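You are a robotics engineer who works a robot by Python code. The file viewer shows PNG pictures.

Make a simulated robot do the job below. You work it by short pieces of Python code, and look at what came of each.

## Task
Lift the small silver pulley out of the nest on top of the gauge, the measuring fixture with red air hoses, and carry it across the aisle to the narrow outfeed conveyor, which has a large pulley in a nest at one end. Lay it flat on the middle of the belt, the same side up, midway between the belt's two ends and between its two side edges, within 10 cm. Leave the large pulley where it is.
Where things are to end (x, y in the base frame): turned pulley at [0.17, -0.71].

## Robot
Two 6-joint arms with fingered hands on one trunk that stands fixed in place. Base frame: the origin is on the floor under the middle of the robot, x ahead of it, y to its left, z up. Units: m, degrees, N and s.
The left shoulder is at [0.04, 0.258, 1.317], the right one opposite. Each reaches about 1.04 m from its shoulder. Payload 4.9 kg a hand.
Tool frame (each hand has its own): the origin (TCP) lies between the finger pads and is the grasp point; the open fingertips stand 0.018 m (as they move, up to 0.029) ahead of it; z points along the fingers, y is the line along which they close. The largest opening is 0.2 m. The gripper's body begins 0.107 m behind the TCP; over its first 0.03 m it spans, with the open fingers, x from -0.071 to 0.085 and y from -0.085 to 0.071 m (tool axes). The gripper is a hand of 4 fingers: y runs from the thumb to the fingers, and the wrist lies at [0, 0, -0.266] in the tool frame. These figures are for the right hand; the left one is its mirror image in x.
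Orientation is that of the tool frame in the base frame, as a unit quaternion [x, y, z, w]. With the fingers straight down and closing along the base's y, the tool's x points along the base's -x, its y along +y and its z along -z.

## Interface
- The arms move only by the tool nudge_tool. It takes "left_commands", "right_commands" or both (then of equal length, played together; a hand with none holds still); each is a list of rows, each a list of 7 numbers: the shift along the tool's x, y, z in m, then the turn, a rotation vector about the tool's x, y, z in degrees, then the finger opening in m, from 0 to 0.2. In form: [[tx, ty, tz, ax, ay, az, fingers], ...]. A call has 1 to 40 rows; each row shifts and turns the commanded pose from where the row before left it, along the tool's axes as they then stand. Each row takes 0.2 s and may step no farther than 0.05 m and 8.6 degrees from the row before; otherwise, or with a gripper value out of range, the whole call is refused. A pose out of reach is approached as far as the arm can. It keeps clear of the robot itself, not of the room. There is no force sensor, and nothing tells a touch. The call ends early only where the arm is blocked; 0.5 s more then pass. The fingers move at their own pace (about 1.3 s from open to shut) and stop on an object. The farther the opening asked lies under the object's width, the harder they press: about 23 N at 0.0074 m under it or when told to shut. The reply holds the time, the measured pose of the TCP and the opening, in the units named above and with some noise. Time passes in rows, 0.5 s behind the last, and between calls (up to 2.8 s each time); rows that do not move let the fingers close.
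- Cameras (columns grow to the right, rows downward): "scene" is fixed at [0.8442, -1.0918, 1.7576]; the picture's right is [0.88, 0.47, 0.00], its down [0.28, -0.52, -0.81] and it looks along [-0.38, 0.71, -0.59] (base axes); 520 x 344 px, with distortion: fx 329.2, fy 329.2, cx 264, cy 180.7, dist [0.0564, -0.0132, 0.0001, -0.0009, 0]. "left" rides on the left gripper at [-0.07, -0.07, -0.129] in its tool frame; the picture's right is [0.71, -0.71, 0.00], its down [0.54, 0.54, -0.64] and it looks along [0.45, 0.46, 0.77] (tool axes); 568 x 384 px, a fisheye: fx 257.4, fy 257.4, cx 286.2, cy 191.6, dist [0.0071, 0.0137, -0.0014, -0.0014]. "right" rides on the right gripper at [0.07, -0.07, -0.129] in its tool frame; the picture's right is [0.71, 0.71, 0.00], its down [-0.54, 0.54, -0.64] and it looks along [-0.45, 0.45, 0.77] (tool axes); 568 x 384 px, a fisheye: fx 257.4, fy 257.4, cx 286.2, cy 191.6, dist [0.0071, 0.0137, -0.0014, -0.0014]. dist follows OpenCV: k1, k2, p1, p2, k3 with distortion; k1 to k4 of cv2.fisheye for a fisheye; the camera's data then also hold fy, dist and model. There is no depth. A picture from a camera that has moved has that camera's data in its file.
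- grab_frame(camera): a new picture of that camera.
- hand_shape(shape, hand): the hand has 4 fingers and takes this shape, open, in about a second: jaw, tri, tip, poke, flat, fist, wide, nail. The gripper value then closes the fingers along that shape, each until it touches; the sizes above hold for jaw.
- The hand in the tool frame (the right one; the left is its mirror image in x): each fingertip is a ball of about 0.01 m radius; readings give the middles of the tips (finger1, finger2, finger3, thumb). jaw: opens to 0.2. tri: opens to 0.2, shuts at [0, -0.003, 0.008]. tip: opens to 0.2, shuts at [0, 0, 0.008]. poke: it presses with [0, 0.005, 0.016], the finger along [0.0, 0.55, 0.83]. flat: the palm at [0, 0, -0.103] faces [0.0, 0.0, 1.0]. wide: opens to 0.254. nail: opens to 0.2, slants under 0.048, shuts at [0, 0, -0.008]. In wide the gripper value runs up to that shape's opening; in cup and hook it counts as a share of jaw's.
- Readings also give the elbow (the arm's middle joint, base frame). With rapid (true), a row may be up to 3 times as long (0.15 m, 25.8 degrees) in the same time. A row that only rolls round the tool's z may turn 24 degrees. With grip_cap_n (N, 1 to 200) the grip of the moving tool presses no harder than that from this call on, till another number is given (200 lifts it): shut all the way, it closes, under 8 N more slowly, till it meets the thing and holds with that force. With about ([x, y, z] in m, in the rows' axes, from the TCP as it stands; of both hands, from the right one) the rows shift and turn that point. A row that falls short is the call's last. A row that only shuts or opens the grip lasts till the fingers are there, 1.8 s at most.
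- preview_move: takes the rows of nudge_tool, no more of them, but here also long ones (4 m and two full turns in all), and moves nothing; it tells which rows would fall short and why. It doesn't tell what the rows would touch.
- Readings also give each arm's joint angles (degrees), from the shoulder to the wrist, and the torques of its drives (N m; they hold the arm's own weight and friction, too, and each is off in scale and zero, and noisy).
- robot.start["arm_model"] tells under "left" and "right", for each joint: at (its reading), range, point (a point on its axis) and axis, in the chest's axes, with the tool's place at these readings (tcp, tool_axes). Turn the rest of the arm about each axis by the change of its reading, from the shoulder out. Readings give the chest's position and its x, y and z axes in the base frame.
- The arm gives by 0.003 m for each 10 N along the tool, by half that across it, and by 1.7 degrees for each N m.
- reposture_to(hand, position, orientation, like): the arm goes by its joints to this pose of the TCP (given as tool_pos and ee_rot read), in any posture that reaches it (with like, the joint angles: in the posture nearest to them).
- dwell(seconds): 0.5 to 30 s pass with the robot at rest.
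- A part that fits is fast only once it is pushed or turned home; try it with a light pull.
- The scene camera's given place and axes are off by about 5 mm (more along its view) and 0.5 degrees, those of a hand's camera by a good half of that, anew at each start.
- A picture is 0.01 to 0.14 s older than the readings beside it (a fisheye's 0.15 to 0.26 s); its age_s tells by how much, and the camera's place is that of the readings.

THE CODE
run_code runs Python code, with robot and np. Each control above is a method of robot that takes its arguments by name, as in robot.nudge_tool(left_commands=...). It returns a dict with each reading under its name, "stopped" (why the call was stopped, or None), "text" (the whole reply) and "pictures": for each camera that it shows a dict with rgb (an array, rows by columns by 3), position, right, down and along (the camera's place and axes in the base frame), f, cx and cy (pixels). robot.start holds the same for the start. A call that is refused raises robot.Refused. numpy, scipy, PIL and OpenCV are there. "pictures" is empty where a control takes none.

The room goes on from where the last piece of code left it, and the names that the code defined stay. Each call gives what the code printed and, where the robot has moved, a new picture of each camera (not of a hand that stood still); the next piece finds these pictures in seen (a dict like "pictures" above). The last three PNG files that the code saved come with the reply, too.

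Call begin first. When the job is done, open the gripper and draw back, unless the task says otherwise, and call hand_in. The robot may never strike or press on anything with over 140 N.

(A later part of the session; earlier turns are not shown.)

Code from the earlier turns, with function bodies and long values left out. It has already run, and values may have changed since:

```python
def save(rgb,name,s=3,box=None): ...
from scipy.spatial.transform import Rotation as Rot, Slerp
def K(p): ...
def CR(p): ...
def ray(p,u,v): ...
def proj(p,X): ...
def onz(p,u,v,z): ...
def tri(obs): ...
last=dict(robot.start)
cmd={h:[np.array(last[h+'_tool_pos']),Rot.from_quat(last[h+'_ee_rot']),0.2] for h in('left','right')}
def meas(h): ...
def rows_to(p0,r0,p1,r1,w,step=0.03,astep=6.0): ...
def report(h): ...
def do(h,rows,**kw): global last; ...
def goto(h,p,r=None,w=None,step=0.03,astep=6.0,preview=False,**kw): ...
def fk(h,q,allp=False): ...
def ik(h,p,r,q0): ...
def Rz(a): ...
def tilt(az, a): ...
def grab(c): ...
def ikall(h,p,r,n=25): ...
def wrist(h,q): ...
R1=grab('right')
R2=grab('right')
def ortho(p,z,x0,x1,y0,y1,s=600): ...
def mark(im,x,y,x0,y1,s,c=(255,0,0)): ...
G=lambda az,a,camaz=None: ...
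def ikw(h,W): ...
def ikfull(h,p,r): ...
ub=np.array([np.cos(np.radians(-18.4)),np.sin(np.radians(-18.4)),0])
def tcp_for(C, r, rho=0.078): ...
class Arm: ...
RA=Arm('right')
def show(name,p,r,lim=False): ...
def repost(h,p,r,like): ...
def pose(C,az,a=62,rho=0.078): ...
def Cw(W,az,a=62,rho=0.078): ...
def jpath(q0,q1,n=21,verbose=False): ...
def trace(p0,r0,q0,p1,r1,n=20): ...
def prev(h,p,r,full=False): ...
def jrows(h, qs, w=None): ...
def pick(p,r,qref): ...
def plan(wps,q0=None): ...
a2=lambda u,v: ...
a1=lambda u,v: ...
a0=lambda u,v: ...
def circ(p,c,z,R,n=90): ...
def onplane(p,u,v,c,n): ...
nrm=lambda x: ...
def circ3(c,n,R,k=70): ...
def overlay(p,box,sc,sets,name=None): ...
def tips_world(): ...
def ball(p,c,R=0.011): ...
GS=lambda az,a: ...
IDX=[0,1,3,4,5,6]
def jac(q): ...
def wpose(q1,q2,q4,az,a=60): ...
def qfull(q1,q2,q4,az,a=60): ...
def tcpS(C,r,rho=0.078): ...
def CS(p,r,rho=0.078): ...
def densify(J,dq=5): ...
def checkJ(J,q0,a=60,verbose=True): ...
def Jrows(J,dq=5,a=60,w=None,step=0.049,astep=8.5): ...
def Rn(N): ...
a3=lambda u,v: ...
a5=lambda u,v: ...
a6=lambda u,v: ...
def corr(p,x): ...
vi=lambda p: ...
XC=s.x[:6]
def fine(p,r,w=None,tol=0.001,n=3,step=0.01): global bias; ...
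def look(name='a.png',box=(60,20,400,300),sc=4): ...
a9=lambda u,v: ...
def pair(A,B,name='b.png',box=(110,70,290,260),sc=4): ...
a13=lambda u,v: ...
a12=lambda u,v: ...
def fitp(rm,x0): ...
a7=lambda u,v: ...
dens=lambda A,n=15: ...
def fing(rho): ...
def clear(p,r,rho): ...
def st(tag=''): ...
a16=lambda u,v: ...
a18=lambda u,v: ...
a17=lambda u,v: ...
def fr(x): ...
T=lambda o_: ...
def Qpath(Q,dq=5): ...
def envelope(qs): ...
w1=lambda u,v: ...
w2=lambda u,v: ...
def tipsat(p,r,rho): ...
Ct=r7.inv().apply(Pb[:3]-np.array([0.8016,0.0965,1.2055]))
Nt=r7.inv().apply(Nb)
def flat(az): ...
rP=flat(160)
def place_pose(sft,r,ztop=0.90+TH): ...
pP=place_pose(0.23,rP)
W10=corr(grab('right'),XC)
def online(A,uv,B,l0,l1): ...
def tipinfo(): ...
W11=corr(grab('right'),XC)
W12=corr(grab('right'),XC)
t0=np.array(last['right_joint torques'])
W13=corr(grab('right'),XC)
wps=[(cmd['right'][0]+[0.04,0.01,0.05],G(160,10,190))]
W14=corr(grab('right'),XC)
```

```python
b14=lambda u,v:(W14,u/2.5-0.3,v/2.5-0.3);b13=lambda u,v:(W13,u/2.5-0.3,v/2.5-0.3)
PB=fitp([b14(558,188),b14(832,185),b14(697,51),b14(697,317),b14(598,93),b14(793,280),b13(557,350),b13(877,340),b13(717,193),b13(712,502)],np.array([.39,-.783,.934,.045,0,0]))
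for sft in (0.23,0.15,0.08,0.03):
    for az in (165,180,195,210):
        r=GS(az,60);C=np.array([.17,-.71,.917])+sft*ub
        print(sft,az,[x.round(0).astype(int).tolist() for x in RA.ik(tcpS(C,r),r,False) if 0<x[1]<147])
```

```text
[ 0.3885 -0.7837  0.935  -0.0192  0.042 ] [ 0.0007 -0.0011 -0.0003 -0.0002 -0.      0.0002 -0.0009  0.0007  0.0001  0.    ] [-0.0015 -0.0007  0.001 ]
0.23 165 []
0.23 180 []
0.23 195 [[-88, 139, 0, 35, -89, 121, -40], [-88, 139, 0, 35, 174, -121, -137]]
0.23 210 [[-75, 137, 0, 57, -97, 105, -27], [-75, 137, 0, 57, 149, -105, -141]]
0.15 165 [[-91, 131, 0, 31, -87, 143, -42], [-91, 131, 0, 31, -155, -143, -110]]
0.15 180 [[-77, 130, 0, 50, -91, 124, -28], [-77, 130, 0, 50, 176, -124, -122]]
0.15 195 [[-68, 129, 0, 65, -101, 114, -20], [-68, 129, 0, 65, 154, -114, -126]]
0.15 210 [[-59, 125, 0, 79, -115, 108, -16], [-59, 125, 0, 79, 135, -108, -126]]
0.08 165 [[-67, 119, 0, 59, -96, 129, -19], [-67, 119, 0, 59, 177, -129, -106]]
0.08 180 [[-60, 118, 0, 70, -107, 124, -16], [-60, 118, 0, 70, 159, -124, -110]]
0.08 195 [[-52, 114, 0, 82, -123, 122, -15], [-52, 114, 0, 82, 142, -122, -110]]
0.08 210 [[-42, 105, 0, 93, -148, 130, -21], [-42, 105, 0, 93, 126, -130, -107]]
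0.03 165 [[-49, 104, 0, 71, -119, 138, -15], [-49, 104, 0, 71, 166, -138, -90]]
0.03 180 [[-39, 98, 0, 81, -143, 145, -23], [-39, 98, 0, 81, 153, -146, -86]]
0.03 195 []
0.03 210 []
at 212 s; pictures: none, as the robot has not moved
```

```python
RHO=0.057;BACK=np.sqrt(0.0535**2-(RHO/2**.5)**2);print(BACK)
ROLL={'top':(lambda az,a:G(az,a),[-1,1]),'left':(GS,[-1,-1])}
def pushpose(C,az,a,roll='top',z=0.917,gap=0.0):
    f,nd=ROLL[roll];r=f(az,a);d=np.array([np.cos(np.radians(az)),np.sin(np.radians(az)),0])
    M=np.array([C[0],C[1],z])-d*(BACK+gap)
    return M-r.apply([nd[0]*RHO/2,nd[1]*RHO/2,0.008]),r
T0=np.array([.17,-.71,0])
for sft in (0.24,0.2,0.15,0.1,0.05,0.02,0.0):
    for sgn in (-1,1):
        best=[]
        for az in range(160,191,5):
            ok=[]
            for a in range(18,68,2):
                sl=[x for x in RA.ik(*pushpose(T0+sft*ub,az,a),False) if 97<x[1]<144 and x[5]*sgn>0 and x[0]>-64 and abs(x[4])<161 and abs(x[5])<158]
                if sl: ok.append(a)
            if ok: best.append(f'{az}:{ok[0]}-{ok[-1]}')
        print(sft,sgn,best)
```

```text
0.03518167136450456
0.24 -1 ['175:18-18', '180:18-20', '185:18-24', '190:18-28']
0.24 1 ['160:18-20', '165:18-20', '170:18-22', '175:18-22', '180:18-24', '185:18-26', '190:18-28']
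0.2 -1 ['160:18-22', '165:18-22', '170:18-24', '175:18-26', '180:18-30', '185:18-34', '190:18-36']
0.2 1 ['160:18-28', '165:18-28', '170:18-30', '175:18-30', '180:18-32', '185:18-34', '190:18-36']
0.15 -1 ['160:26-30', '165:26-32', '170:26-34', '175:26-36', '180:28-40', '185:28-44', '190:28-46']
0.15 1 ['160:26-36', '165:26-38', '170:26-38', '175:26-40', '180:28-42', '185:28-44', '190:28-46']
0.1 -1 ['160:36-38', '165:36-40', '170:36-42', '175:36-46', '180:38-50', '185:38-52', '190:40-54']
0.1 1 ['160:36-44', '165:36-46', '170:36-48', '175:36-48', '180:38-50', '185:38-52', '190:40-54']
0.05 -1 ['160:44-46', '165:46-48', '170:46-50', '175:46-54', '180:48-58', '185:48-60', '190:50-62']
0.05 1 ['160:44-52', '165:46-54', '170:46-56', '175:46-56', '180:48-58', '185:48-60', '190:50-62']
0.02 -1 ['160:50-50', '165:52-52', '170:52-56', '175:52-58', '180:54-62', '185:54-64', '190:56-66']
0.02 1 ['160:50-56', '165:52-58', '170:52-60', '175:52-62', '180:54-64', '185:54-64', '190:56-66']
0.0 -1 ['165:54-54', '170:56-58', '175:56-62', '180:58-66', '185:58-66', '190:60-66']
0.0 1 ['160:54-60', '165:54-62', '170:56-62', '175:56-64', '180:58-66', '185:58-66', '190:60-66']
at 212 s; pictures: none, as the robot has not moved
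```

```python
print('rail stain',tri([(W14,725/2.5,546/2.5),(W13,700/2.5,700/2.5),(W12,713/2.5,705/2.5)]))
for uv in [(965,130),(842,330),(718,512)]:
    X=onz(W14,uv[0]/2.5,uv[1]/2.5,0.9);print('belt edge',X,'lat',(X-T0)@np.array([-ub[1],ub[0],0]))
X=onz(W14,420/2.5,130/2.5,0.9);print('far edge',X,(X-T0)@np.array([-ub[1],ub[0],0]))
Q=[np.array(last['right_joint angles'])[IDX],(20,72,80,125,-150,-10),(10,80,88,128,-125,-10),(10,101,88,128,-125,-10),(-8,112,80,135,-105,-25)]
for a,b in zip(Q[:-1],Q[1:]):
    qs=Qpath([a,b]);p,R=fk('right',qs[-1]);print(np.round(b),p,R[:,2],*envelope(qs))
pS,rS=pushpose(PB[:2],182,22,z=0.921,gap=0.008)
p,R=fk('right',Qpath([Q[-1],Q[-1]+np.array([0,0,0,0,0,.01])])[-1])
q,mm,mx=trace(p,Rot.from_matrix(R),Qpath([Q[-2],Q[-1]])[-1],pS+[0.01,0,0.06],rS);print(q.round(0),mm,mx)
q,mm,mx=trace(pS+[0.01,0,0.06],rS,q,pS,rS);print(q.round(0),mm,mx)
```

```text
rail stain (array([ 0.5383, -0.7462,  0.9212]), [0.0015, 0.001, 0.0007])
belt edge [ 0.3459 -0.6816  0.9   ] lat 0.08249526035776157
belt edge [ 0.4398 -0.713   0.9   ] lat 0.08233338125479864
belt edge [ 0.5354 -0.7493  0.9   ] lat 0.0780563593353131
far edge [ 0.3791 -0.8902  0.9   ] -0.10499409370068793
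[  20   72   80  125 -150  -10] [ 0.4479 -0.7277  1.0598] [-0.1351 -0.0686 -0.9885] [ 0.3388 -0.8553  0.973 ] [ 0.5312 -0.6429  1.2072]
[  10   80   88  128 -125  -10] [ 0.4726 -0.651   1.0548] [-0.0103  0.0774 -0.9969] [ 0.3434 -0.8151  1.0274] [ 0.5519 -0.5702  1.2072]
[  10  101   88  128 -125  -10] [ 0.4443 -0.7443  1.2153] [-0.0168 -0.2789 -0.9602] [ 0.3196 -0.8221  1.0294] [ 0.5519 -0.5702  1.3447]
[  -8  112   80  135 -105  -25] [ 0.4673 -0.7478  1.174 ] [-0.0459 -0.187  -0.9813] [ 0.3196 -0.826   1.1372] [ 0.5427 -0.6765  1.3447]
[-49. 121.   0.  59. 158. -97. -44.] 6.3 2.8
[-57. 121.   0.  58. 158. -88. -49.] 5.5 0.5
at 212 s; pictures: none, as the robot has not moved
```

```python
def tipinfo():
    T=tips_world();vb=np.array([-ub[1],ub[0],0])
    print('   tips (along, lat, z):',[(round(float((t-T0)@ub),3),round(float((t-T0)@vb),3),round(float(t[2]),3)) for t in T])
goto('right',None,w=2*RHO-0.02)
for a,b in zip(Q[:-1],Q[1:]):
    rows,end=jrows('right',Qpath([a,b],5.3)[1:]);res=do('right',rows);cmd['right']=end
    if res['stopped'] or np.abs(np.array(last['right_joint angles'])[IDX]-np.array(b)).max()>12: print('off plan');break
```

```text
right t 213.6 pos [ 0.4412 -0.774   1.0097] z [-0.1649  0.0599 -0.9845] y [ 0.5654  0.8236 -0.0446] w 0.0932 q [28.7, 64.5, 0.0, 61.9, 117.0, -151.9, -18.2] stopped None
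  err [-0.0003 -0.0015  0.001 ] 0.33
right t 214.8 pos [ 0.4478 -0.7293  1.0597] z [-0.1333 -0.0736 -0.9883] y [ 0.4929  0.8603 -0.1305] w 0.0935 q [19.7, 72.3, 0.0, 80.1, 124.5, -149.1, -10.6] stopped None
right t 216.2 pos [ 0.4721 -0.6527  1.0549] z [-0.0124  0.0759 -0.997 ] y [0.6054 0.7942 0.0529] w 0.0936 q [9.9, 80.0, 0.0, 87.9, 128.0, -125.2, -10.0] stopped None
right t 217.1 pos [ 0.4658 -0.6809  1.0899] z [-0.0046 -0.0132 -0.9999] y [ 0.6165  0.7872 -0.0132] w 0.0936 q [8.0, 87.1, 0.0, 88.1, 127.9, -121.7, -12.2] stopped None
off plan
at 217 s; pictures: scene, right
```

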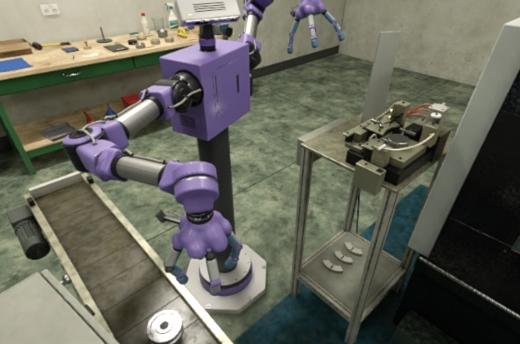

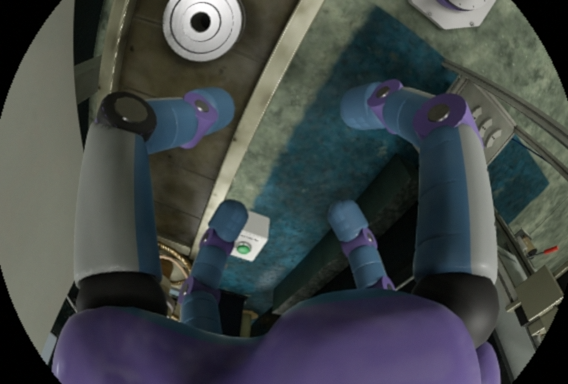

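```python
print(last['text'][:200])
last.update(robot.dwell(seconds=0.5))
q0=np.array(last['right_joint angles']);p0,R0_=fk('right',q0);print(p0,meas('right')[0])
cmd['right']=[p0,Rot.from_matrix(R0_),2*RHO-0.02]
qs=[q0+np.array([0.2,5.2,0,-0.1,0,0,0])*k for k in range(1,4)]
rows,end=jrows('right',qs);t=robot.preview_move(right_commands=rows)['text'];print(len(rows),t)
if 'every row' in t:
    do('right',rows);last.update(robot.dwell(seconds=0.5));print(end[0]-meas('right')[0],np.degrees((end[1].inv()*meas('right')[1]).magnitude()))
    cmd['right']=[*meas('right'),2*RHO-0.02]
```

```text
time_s: 217.1
left_tool_pos: [0.3286, 0.3629, 1.3968]
left_ee_rot: [0.969, 0.172, 0.151, 0.088]
left_width: 0.1999
left_shape: jaw
left_fingertips: [[-0.1094, 0.0005, 0.0085], [0.0009, 0.1098, 0.0093]
[ 0.466  -0.6806  1.0901] [ 0.4655 -0.6807  1.0899]
3 every row is in reach
right fingertips at the last pose, as now bent (base frame): [[0.406, -0.709, 1.202], [0.486, -0.703, 1.2], [0.493, -0.781, 1.222], [0.412, -0.786, 1.224]]
right t 218.7 pos [ 0.4496 -0.7418  1.22  ] z [-0.0036 -0.2793 -0.9602] y [ 0.648   0.7307 -0.215 ] w 0.0936 q [8.1, 103.5, 0.0, 87.8, 128.2, -121.0, -12.5] stopped None
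[-0.0002 -0.0019 -0.0019] 0.156536147245678
at 219 s; pictures: scene, right
```

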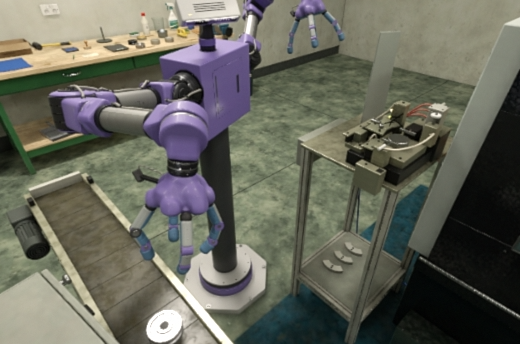

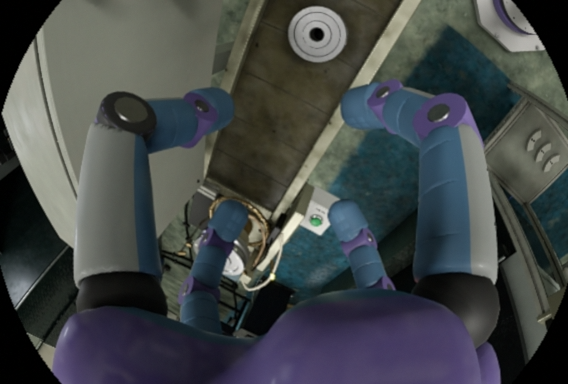

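```python
W15=corr(grab('right'),XC)
wps=[(np.array([0.47,-0.755,1.12]),G(200,12,185)),(pS+[0.012,0,0.07],rS),(pS+[0.006,0,0.03],rS)]
if plan(wps+[(pS,rS)]):
    for p,r in wps: goto('right',p,r,step=0.02,astep=4)
    st()
    Nb=np.array([0,0,1.]);cs=[(circ3(np.array([PB[0],PB[1],0.934]),np.array([0,0.001,1.]),0.0452),(255,0,0))]
    W16=look('a.png',box=(120,20,450,320),sc=4)
```

```text
[ 0.47  -0.755  1.12 ] [ -30.  122.    0.   66.  153. -100.  -39.] margin 10.8 maxstep 2.1 elbow [ 0.1682 -0.5747  1.4707]
[ 0.4093 -0.7834  1.0135] [-48. 121.   0.  59. 158. -98. -43.] margin 6.0 maxstep 1.2 elbow [ 0.2033 -0.579   1.4202]
[ 0.4033 -0.7834  0.9735] [-53. 121.   0.  59. 158. -92. -46.] margin 6.0 maxstep 0.3 elbow [ 0.2124 -0.5786  1.4057]
[ 0.3973 -0.7834  0.9435] [-57. 121.   0.  58. 158. -88. -49.] margin 5.5 maxstep 0.2 elbow [ 0.2196 -0.5776  1.394 ]
right t 220.9 pos [ 0.4706 -0.7553  1.1201] z [-0.1964 -0.0679 -0.9782] y [ 0.628   0.7574 -0.1786] w 0.0936 q [-31.0, 122.1, 0.0, 65.7, 153.7, -99.7, -38.8] stopped None
  err [ 0.0006 -0.0003  0.0001] 0.28
right t 222.7 pos [ 0.4093 -0.7838  1.0138] z [-0.3723 -0.0058 -0.9281] y [ 0.6383  0.7244 -0.2605] w 0.0936 q [-47.3, 120.2, 0.0, 59.0, 157.9, -98.6, -42.9] stopped None
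  err [ 0.     -0.0004  0.0003] 0.62
right t 223.7 pos [ 0.4042 -0.7845  0.9721] z [-0.3713 -0.0083 -0.9285] y [ 0.6382  0.7241 -0.2617] w 0.0936 q [-53.2, 120.8, 0.0, 58.4, 158.4, -92.5, -46.3] stopped None
  err [ 0.0009 -0.0011 -0.0014] 0.57
 0.0936 [20.7, 14.91, -0.63, -9.76, -0.22, -0.55, -0.12] [[0.0568, 0.0, 0.008], [-0.0008, 0.057, 0.0074], [-0.0571, 0.0004, 0.0078], [0.0001, -0.057, 0.0081]]
   tips (along, lat, z): [(0.194, 0.027, 0.98), (0.265, 0.053, 0.95), (0.292, -0.022, 0.95), (0.222, -0.048, 0.98)]
at 224 s; pictures: scene, right, a.png
```

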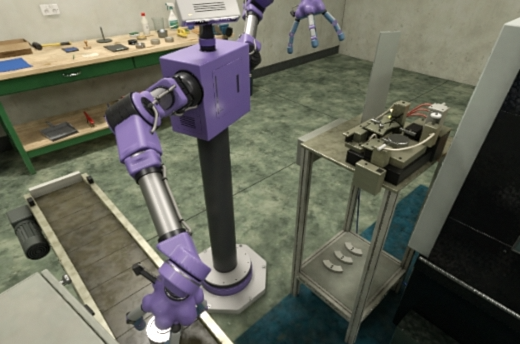

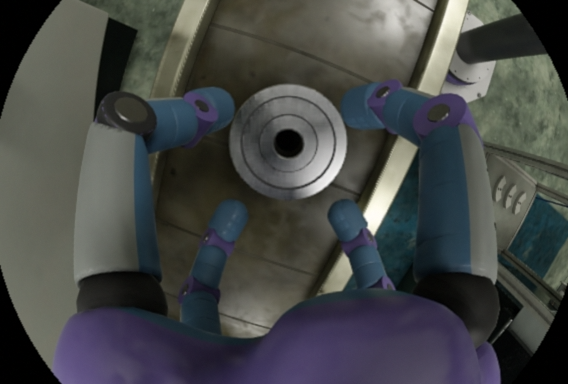

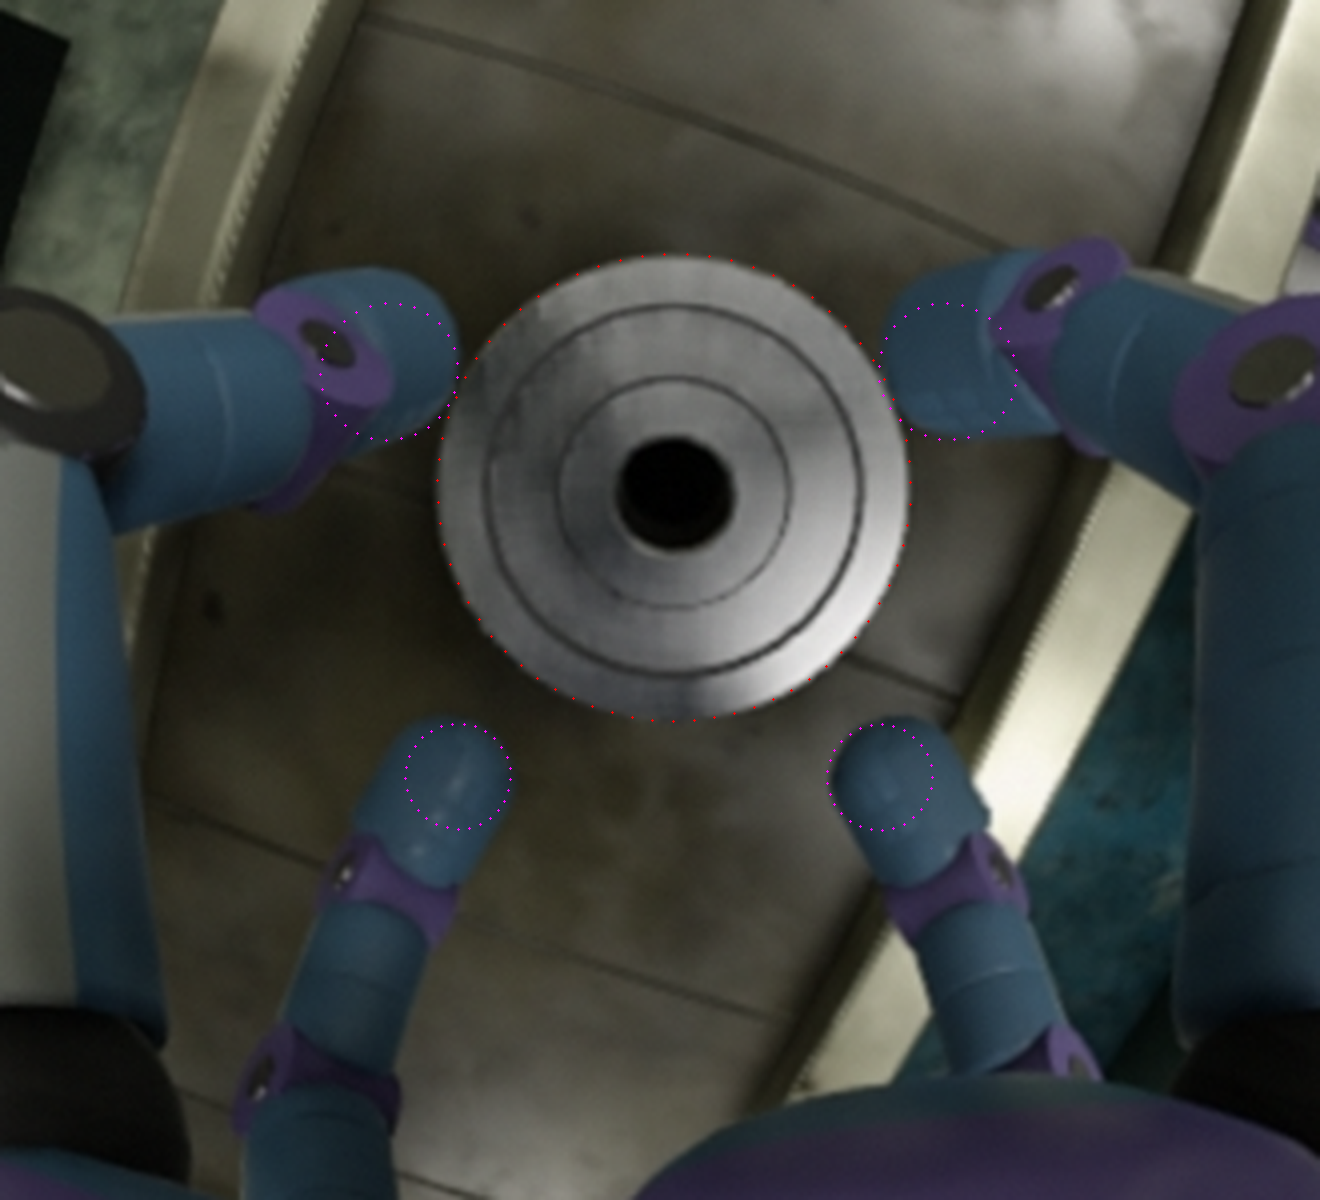

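```python
vb=np.array([-ub[1],ub[0],0])
SS=[0,0.02,0.05,0.1,0.15,0.2,0.231];TT=[59.5,56.5,52,44,35,26,22];AZ=[177,177,178,179,180,181,182]
def ppose(s_): return pushpose(T0+s_*ub+np.interp(s_,[0,.231],[-.007,-.001])*vb,np.interp(s_,SS,AZ),np.interp(s_,SS,TT),z=0.920)
plan([(pS,rS)]+[ppose(x) for x in (0.231,0.2,0.15,0.1,0.05,0.02,0)])
goto('right',pS,step=0.006);st('down')
def slide(a,b):
    p0,r0,w=cmd['right'];rows=[]
    for s_ in np.linspace(a,b,int(abs(a-b)/0.005)+1):
        p,r=ppose(s_);rows+=rows_to(p0,r0,p,r,w,0.007,2);p0,r0=p,r
    res=do('right',rows);cmd['right']=[p0,r0,w];st('slid');print('err',meas('right')[0]-p0)
    if np.linalg.norm(meas('right')[0]-p0)>0.008: cmd['right']=[*meas('right'),w]
slide(0.231,0.12)
cs=[(circ3(T0+0.12*ub-0.004*vb+[0,0,.934],np.array([0,0.001,1.]),0.0452),(255,0,0))]
W17=look('a.png',box=(120,20,450,320),sc=4)
```

```text
[ 0.3973 -0.7834  0.9435] [-57. 121.   0.  58. 158. -88. -49.] margin 5.5 maxstep 0.3 elbow [ 0.2196 -0.5776  1.394 ]
[ 0.3897 -0.7838  0.9425] [-55. 120.   0.  60. 156. -88. -48.] margin 5.6 maxstep 0.1 elbow [ 0.2101 -0.5826  1.3948]
[ 0.3617 -0.7748  0.9449] [-52. 117.   0.  64. 152. -93. -42.] margin 8.1 maxstep 0.3 elbow [ 0.1932 -0.5907  1.3959]
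[ 0.3181 -0.7603  0.9497] [ -51.  116.    0.   67.  151. -102.  -34.] margin 12.0 maxstep 0.5 elbow [ 0.1858 -0.5947  1.3929]
[ 0.2752 -0.7459  0.9538] [ -51.  114.    0.   70.  152. -111.  -26.] margin 12.0 maxstep 0.5 elbow [ 0.1803 -0.5983  1.3868]
[ 0.2323 -0.7318  0.9567] [ -51.  111.    0.   74.  153. -120.  -18.] margin 11.1 maxstep 0.5 elbow [ 0.1667 -0.6054  1.3772]
[ 0.2065 -0.7235  0.958 ] [ -51.  109.    0.   75.  154. -126.  -13.] margin 9.9 maxstep 0.3 elbow [ 0.1561 -0.6104  1.3693]
[ 0.1894 -0.7178  0.9588] [ -50.  108.    0.   77.  155. -130.   -9.] margin 9.4 maxstep 0.2 elbow [ 0.1474 -0.614   1.3633]
right t 225.6 pos [ 0.397  -0.7846  0.9443] z [-0.3729 -0.0084 -0.9278] y [ 0.6347  0.7272 -0.2616] w 0.0936 q [-57.2, 121.0, 0.0, 58.1, 158.8, -88.3, -48.5] stopped None
  err [-0.0003 -0.0012  0.0008] 0.35
down 0.0936 [19.99, 13.85, -0.5, -9.92, -0.25, -0.61, -0.11] [[0.0568, 0.0, 0.008], [-0.0008, 0.057, 0.0074], [-0.0571, 0.0004, 0.0078], [0.0001, -0.057, 0.0081]]
   tips (along, lat, z): [(0.187, 0.025, 0.952), (0.258, 0.05, 0.923), (0.285, -0.025, 0.922), (0.215, -0.051, 0.952)]
right t 231.4 pos [ 0.2919 -0.7517  0.9521] z [-0.6485  0.009  -0.7612] y [ 0.5481  0.6995 -0.4587] w 0.0934 q [-51.3, 114.8, 0.0, 68.9, 151.7, -107.6, -29.1] stopped None
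slid 0.0933 [17.08, 15.54, -0.43, -7.11, -0.21, -1.34, -0.03] [[0.0568, 0.0, 0.008], [-0.0004, 0.0563, 0.0094], [-0.0558, 0.0008, 0.0076], [0.0001, -0.057, 0.0081]]
   tips (along, lat, z): [(0.083, 0.026, 0.972), (0.14, 0.044, 0.919), (0.165, -0.03, 0.92), (0.107, -0.05, 0.972)]
err [-0.0004 -0.0001  0.0001]
at 232 s; pictures: scene, right, a.png
```

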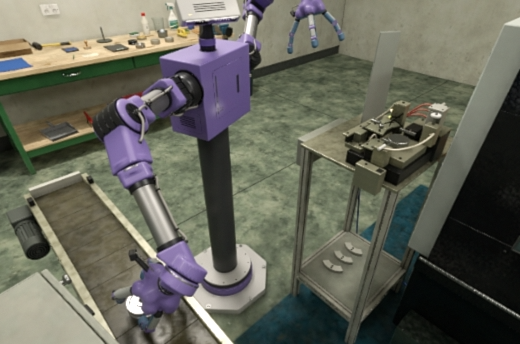

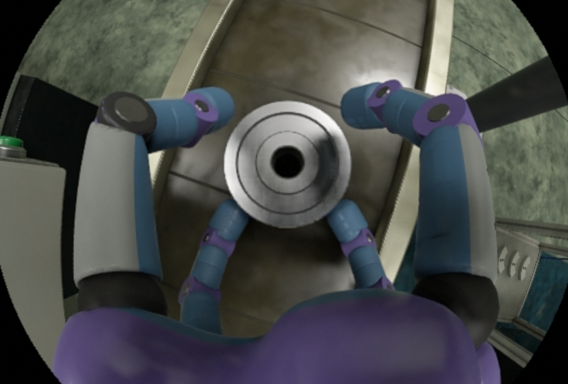

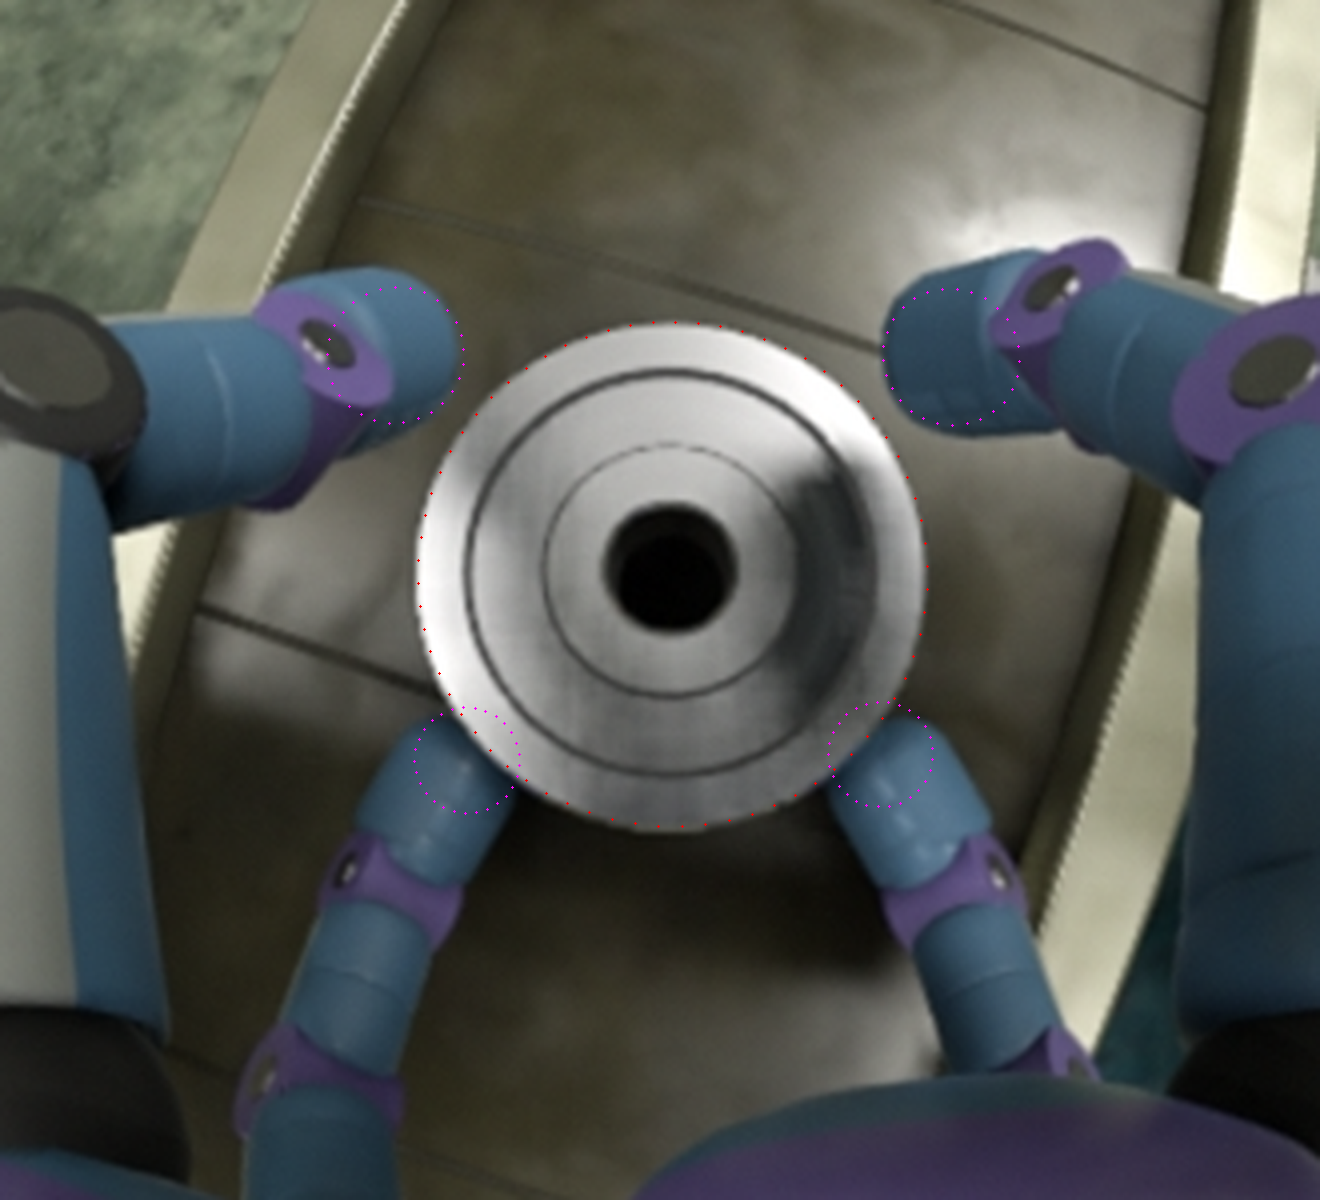

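```python
slide(0.12,0.0)
cs=[(circ3(T0+[0,0,.934],np.array([0,0.001,1.]),0.0452),(255,0,0))]
W18=look('a.png',box=(120,20,450,320),sc=4)
```

```text
right t 237.3 pos [ 0.1902 -0.7181  0.9584] z [-0.8592  0.0435 -0.5098] y [ 0.396   0.6875 -0.6087] w 0.0935 q [-50.3, 107.6, 0.0, 76.9, 154.6, -129.7, -8.8] stopped None
slid 0.094 [12.18, 15.24, 0.31, -4.48, 0.09, -1.13, -0.1] [[0.0568, 0.0, 0.008], [0.0001, 0.0569, 0.0076], [-0.0557, -0.0001, 0.0084], [0.0001, -0.057, 0.0081]]
   tips (along, lat, z): [(-0.016, 0.03, 0.989), (0.024, 0.041, 0.92), (0.044, -0.036, 0.921), (0.005, -0.048, 0.989)]
err [ 0.0003 -0.0004 -0.0002]
at 238 s; pictures: scene, right, a.png
```

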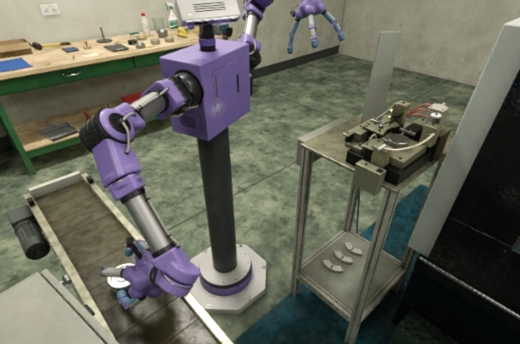

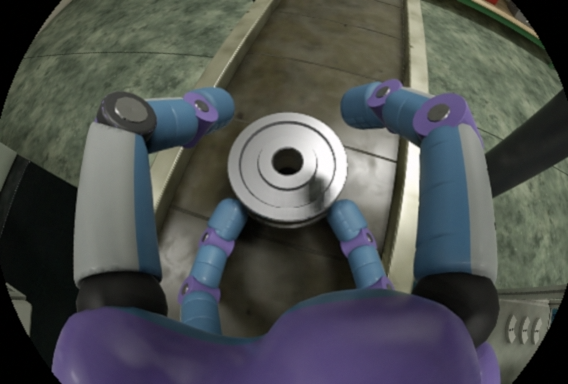

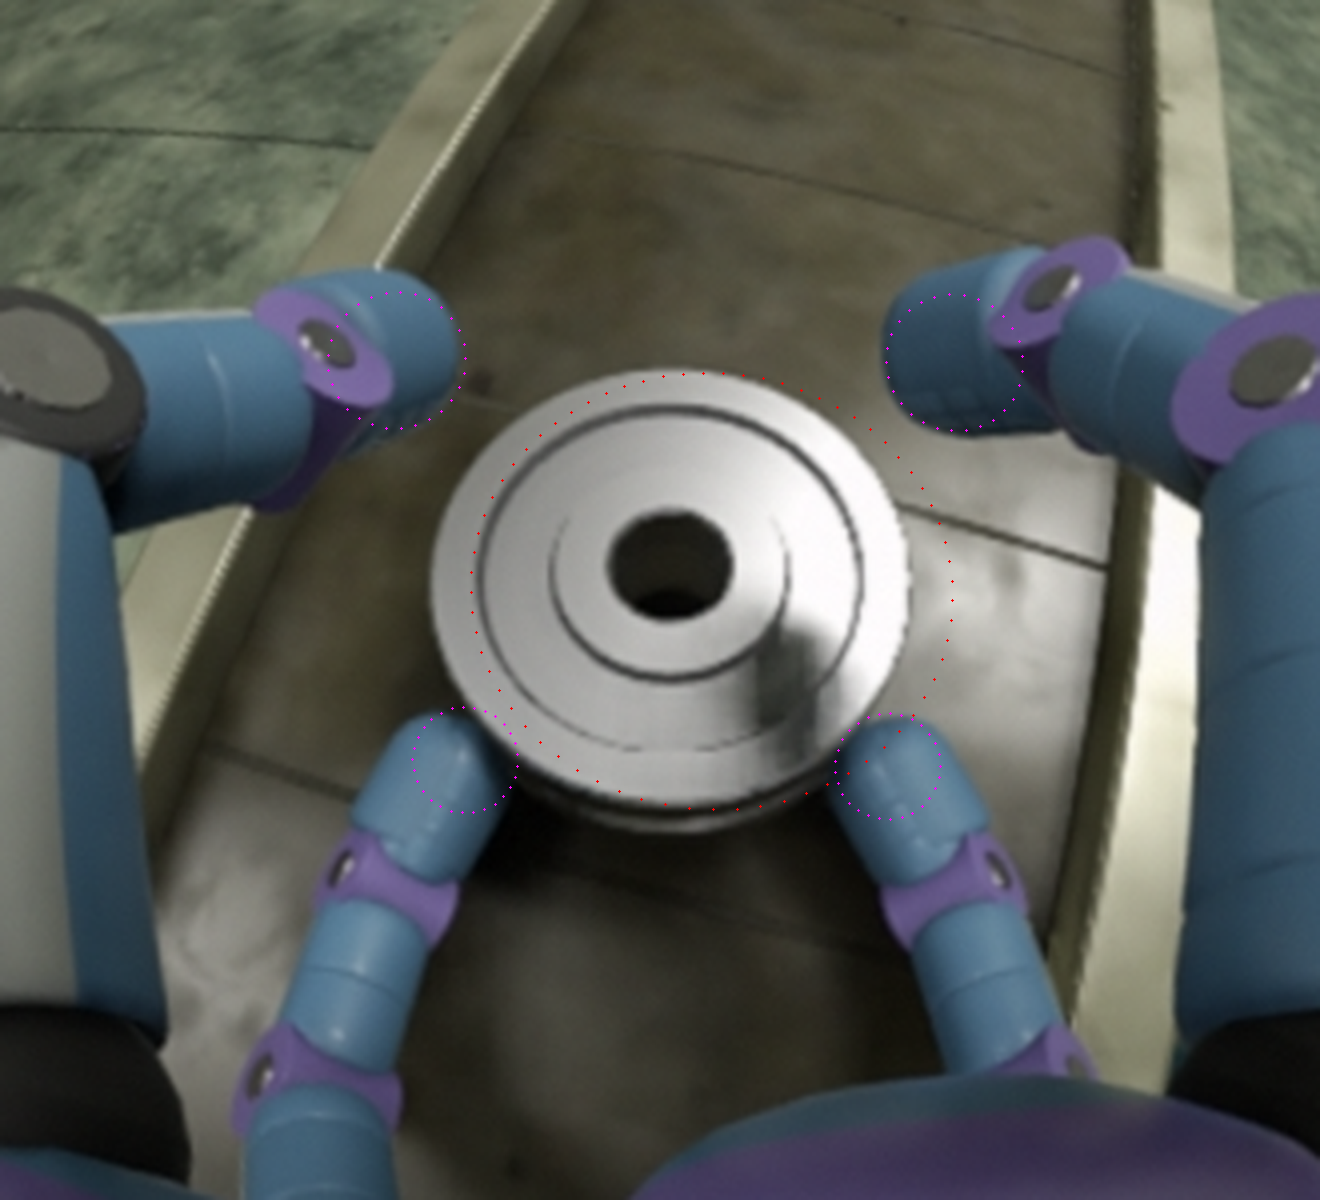

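```python
p1,r1=ppose(0.03);p2,r2=ppose(0.08);p3,r3=ppose(0.15)
wps=[(p1+[0,0,0.004],r1),(p2+[0.01,0,0.04],r2),(p3+[0.03,0.01,0.10],r3),(np.array([0.44,-0.70,1.16]),G(195,22,190)),(np.array([0.48,-0.60,1.27]),G(215,10,205))]
if plan(wps):
    for i,(p,r) in enumerate(wps):
        goto('right',p,r,step=0.012 if i<2 else 0.025,astep=3)
        if i==2: robot.dwell(seconds=0.5);F1=corr(grab('right'),XC)
    goto('right',None,w=0.2);last.update(robot.dwell(seconds=2))
    F2=corr(grab('right'),XC);SF=grab('scene')
    save(F1['rgb'],'a.png',2.5);save(F2['rgb'],'b.png',2.5);save(SF['rgb'],'c.png',2.6)
```

```text
[ 0.2151 -0.7262  0.9616] [ -50.  109.    0.   75.  154. -125.  -13.] margin 9.5 maxstep 0.4 elbow [ 0.155  -0.6103  1.3719]
[ 0.268  -0.7403  0.995 ] [ -44.  111.    0.   73.  154. -124.  -17.] margin 10.1 maxstep 0.4 elbow [ 0.1584 -0.6053  1.3926]
[ 0.3481 -0.7503  1.0497] [ -39.  117.    0.   68.  157. -118.  -25.] margin 7.4 maxstep 0.5 elbow [ 0.1718 -0.5906  1.4281]
[ 0.44 -0.7   1.16] [ -26.  126.    0.   74.  158. -114.  -29.] margin 6.2 maxstep 1.1 elbow [ 0.1641 -0.5618  1.4977]
[ 0.48 -0.6   1.27] [ -11.  134.    0.   85.  163. -109.  -38.] margin 0.5 maxstep 1.1 elbow [ 0.1227 -0.5269  1.5644]
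right t 238.8 pos [ 0.2141 -0.7253  0.9618] z [-0.8193  0.0429 -0.5718] y [ 0.4395  0.6874 -0.5782] w 0.0936 q [-49.2, 108.9, 0.0, 75.2, 153.8, -126.0, -12.8] stopped None
  err [-0.001   0.0009  0.0002] 0.3
right t 240.5 pos [ 0.2674 -0.7401  0.9948] z [-0.7372  0.0203 -0.6754] y [ 0.4991  0.6902 -0.524 ] w 0.0936 q [-44.1, 111.5, 0.0, 72.5, 154.2, -124.3, -16.6] stopped None
  err [-0.0006  0.0002 -0.0002] 0.53
right t 241.9 pos [ 0.3463 -0.7502  1.0518] z [-0.5765  0.0057 -0.8171] y [ 0.5834  0.703  -0.4067] w 0.0936 q [-38.7, 116.9, 0.0, 67.8, 157.1, -119.1, -24.1] stopped None
  err [-0.0018  0.0001  0.0021] 0.51
right t 244.2 pos [ 0.4408 -0.7006  1.1586] z [-0.3605 -0.0981 -0.9276] y [ 0.5212  0.8035 -0.2876] w 0.0936 q [-26.0, 125.6, 0.0, 74.5, 157.7, -113.9, -29.1] stopped None
  err [ 0.0008 -0.0006 -0.0014] 0.15
right t 246.2 pos [ 0.4815 -0.6017  1.2693] z [-0.1416 -0.1023 -0.9846] y [ 0.3336  0.9315 -0.1448] w 0.0936 q [-11.6, 134.0, 0.0, 85.0, 163.3, -109.1, -37.8] stopped None
  err [ 0.0015 -0.0017 -0.0007] 0.21
right t 247.6 pos [ 0.4815 -0.6021  1.2694] z [-0.1416 -0.1023 -0.9846] y [ 0.3336  0.9315 -0.1448] w 0.1995 q [-11.6, 134.0, 0.0, 85.0, 163.4, -109.2, -37.8] stopped None
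  err [ 0.0015 -0.0021 -0.0006] 0.21
at 250 s; pictures: scene, right, a.png, b.png, c.png
```

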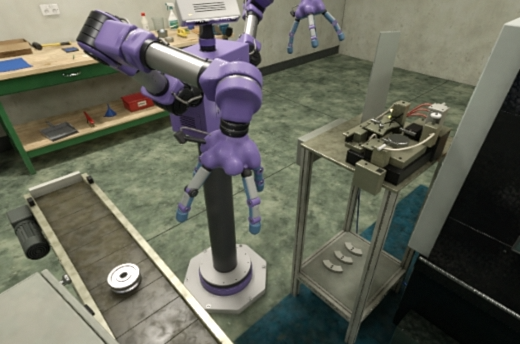

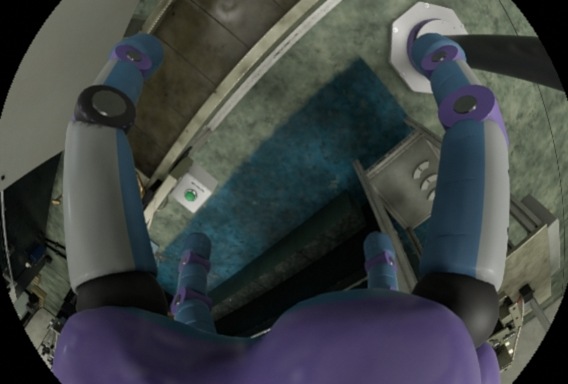

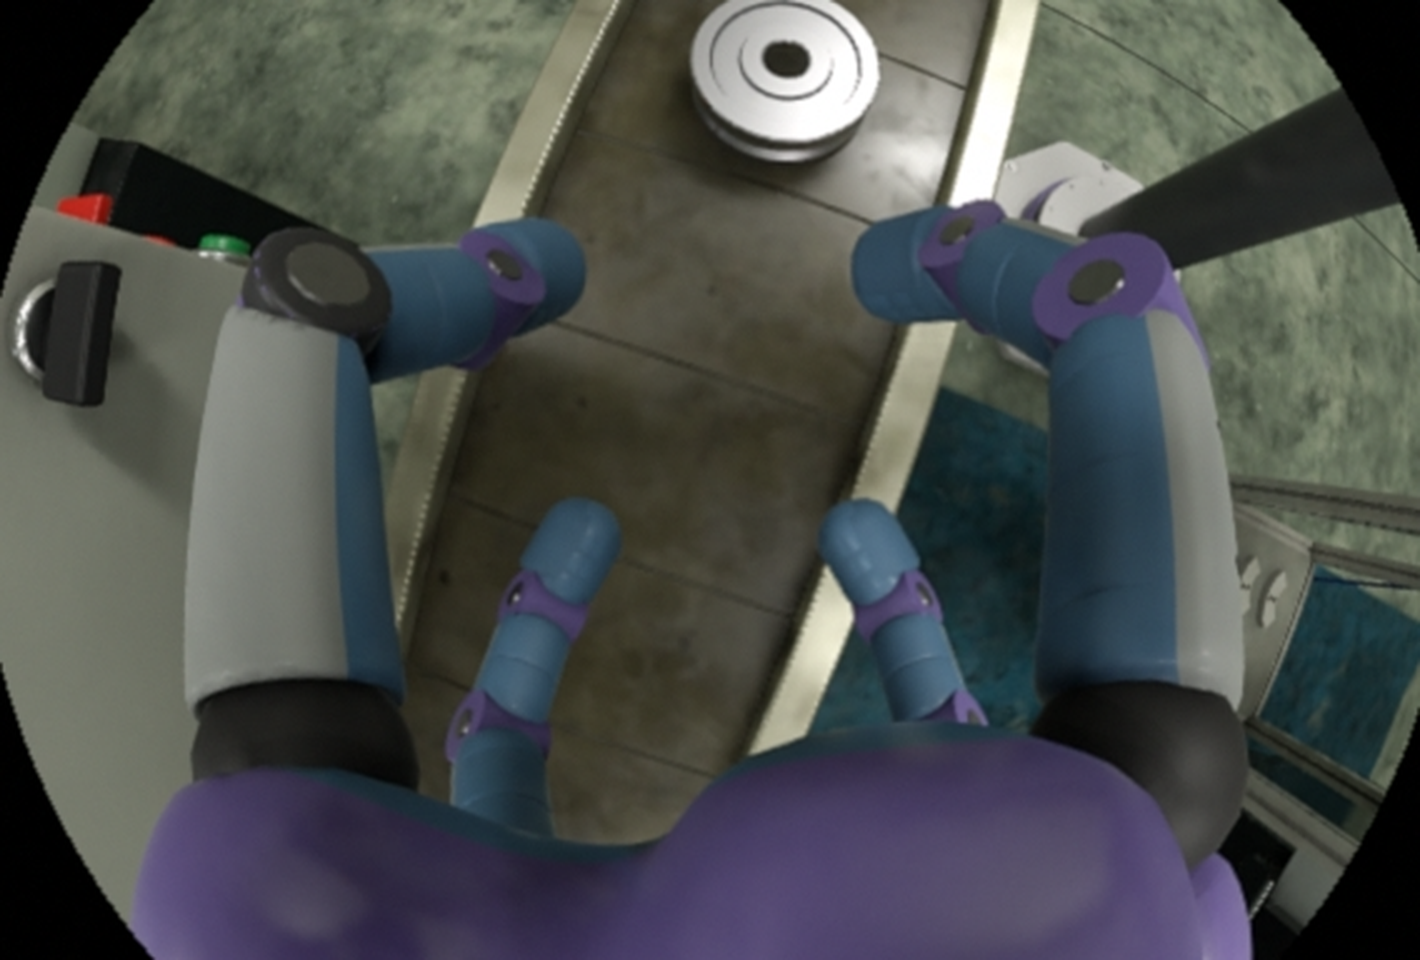

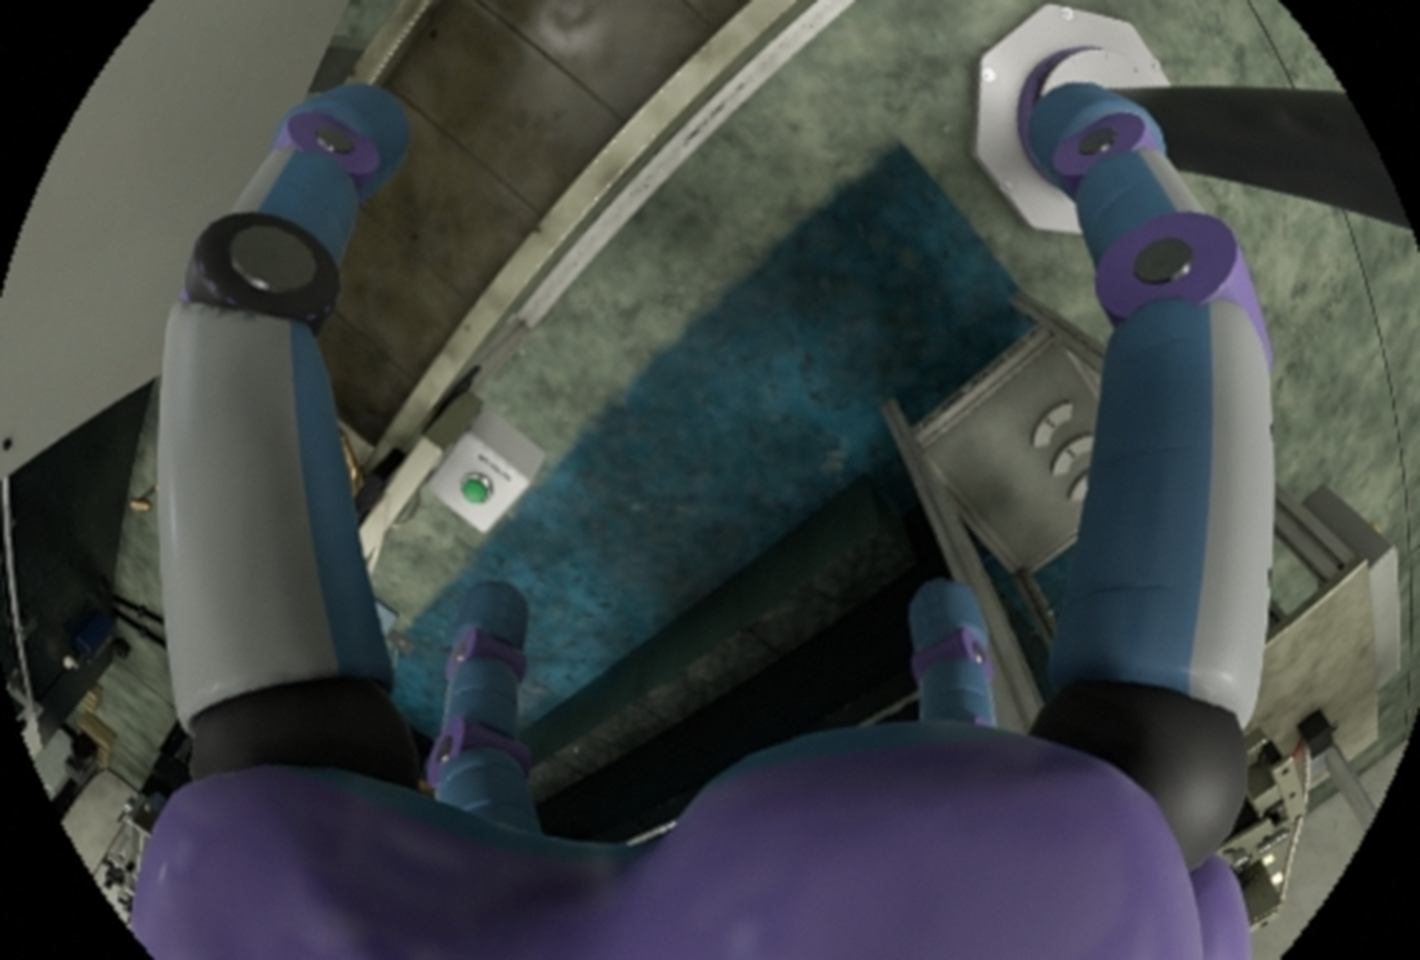

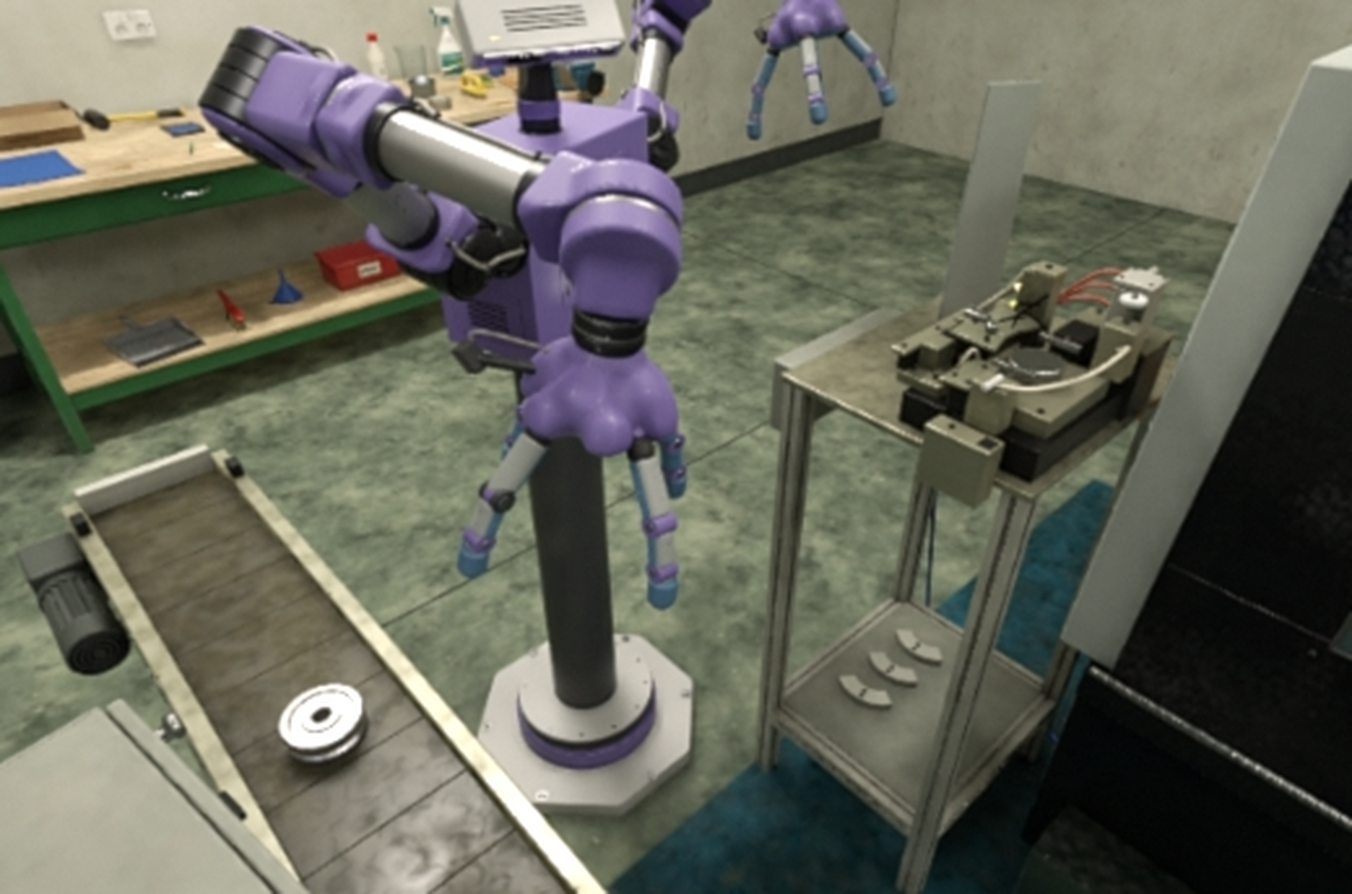

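```python
print('hand cam',onz(F1,786/2.5-.3,59/2.5-.3,0.935),'scene',onz(SF,321/2.6-.3,714/2.6-.3,0.935))
print('both',tri([(F1,786/2.5-.3,59/2.5-.3),(SF,321/2.6-.3,714/2.6-.3)]))
# large pulley: position from early views, projected into a fresh one
LP,e=tri([(corr(R1,XC),1380/2.5,212/2.5),(corr(R2,XC),1062/2.5,603/2.5)]);print('large pulley early',LP,e)
r=Rz(-35)*cmd['right'][1]
if plan([(np.array([0.48,-0.60,1.28]),G(180,4,168))]):
    goto('right',np.array([0.48,-0.60,1.28]),G(180,4,168));robot.dwell(seconds=0.5)
    F3=corr(grab('right'),XC);overlay(F3,(0,0,568,384),2,[(circ3(LP,np.array([0,0.001,1.]),0.012),(255,0,0))],'a.png')
```

```text
hand cam [ 0.1696 -0.7173  0.935 ] scene [ 0.166  -0.7189  0.935 ]
both (array([ 0.1668, -0.7178,  0.9335]), [0.0017, 0.0017])
large pulley early [ 0.8148 -0.8772  1.0924] [0.0226, 0.0226]
[ 0.48 -0.6   1.28] [  -7.  130.    0.   84.  165. -110.   -2.] margin -1.6 maxstep 1.8 elbow [ 0.1032 -0.5447  1.5497]
right t 250.8 pos [ 0.4781 -0.6017  1.2732] z [-0.1025 -0.0506 -0.9934] y [ 0.6217  0.7764 -0.1037] w 0.1995 q [-8.9, 131.3, 0.0, 85.1, 163.8, -109.6, -19.4] stopped None
  err [-0.0019 -0.0017 -0.0068] 18.4
at 251 s; pictures: scene, right, a.png
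```

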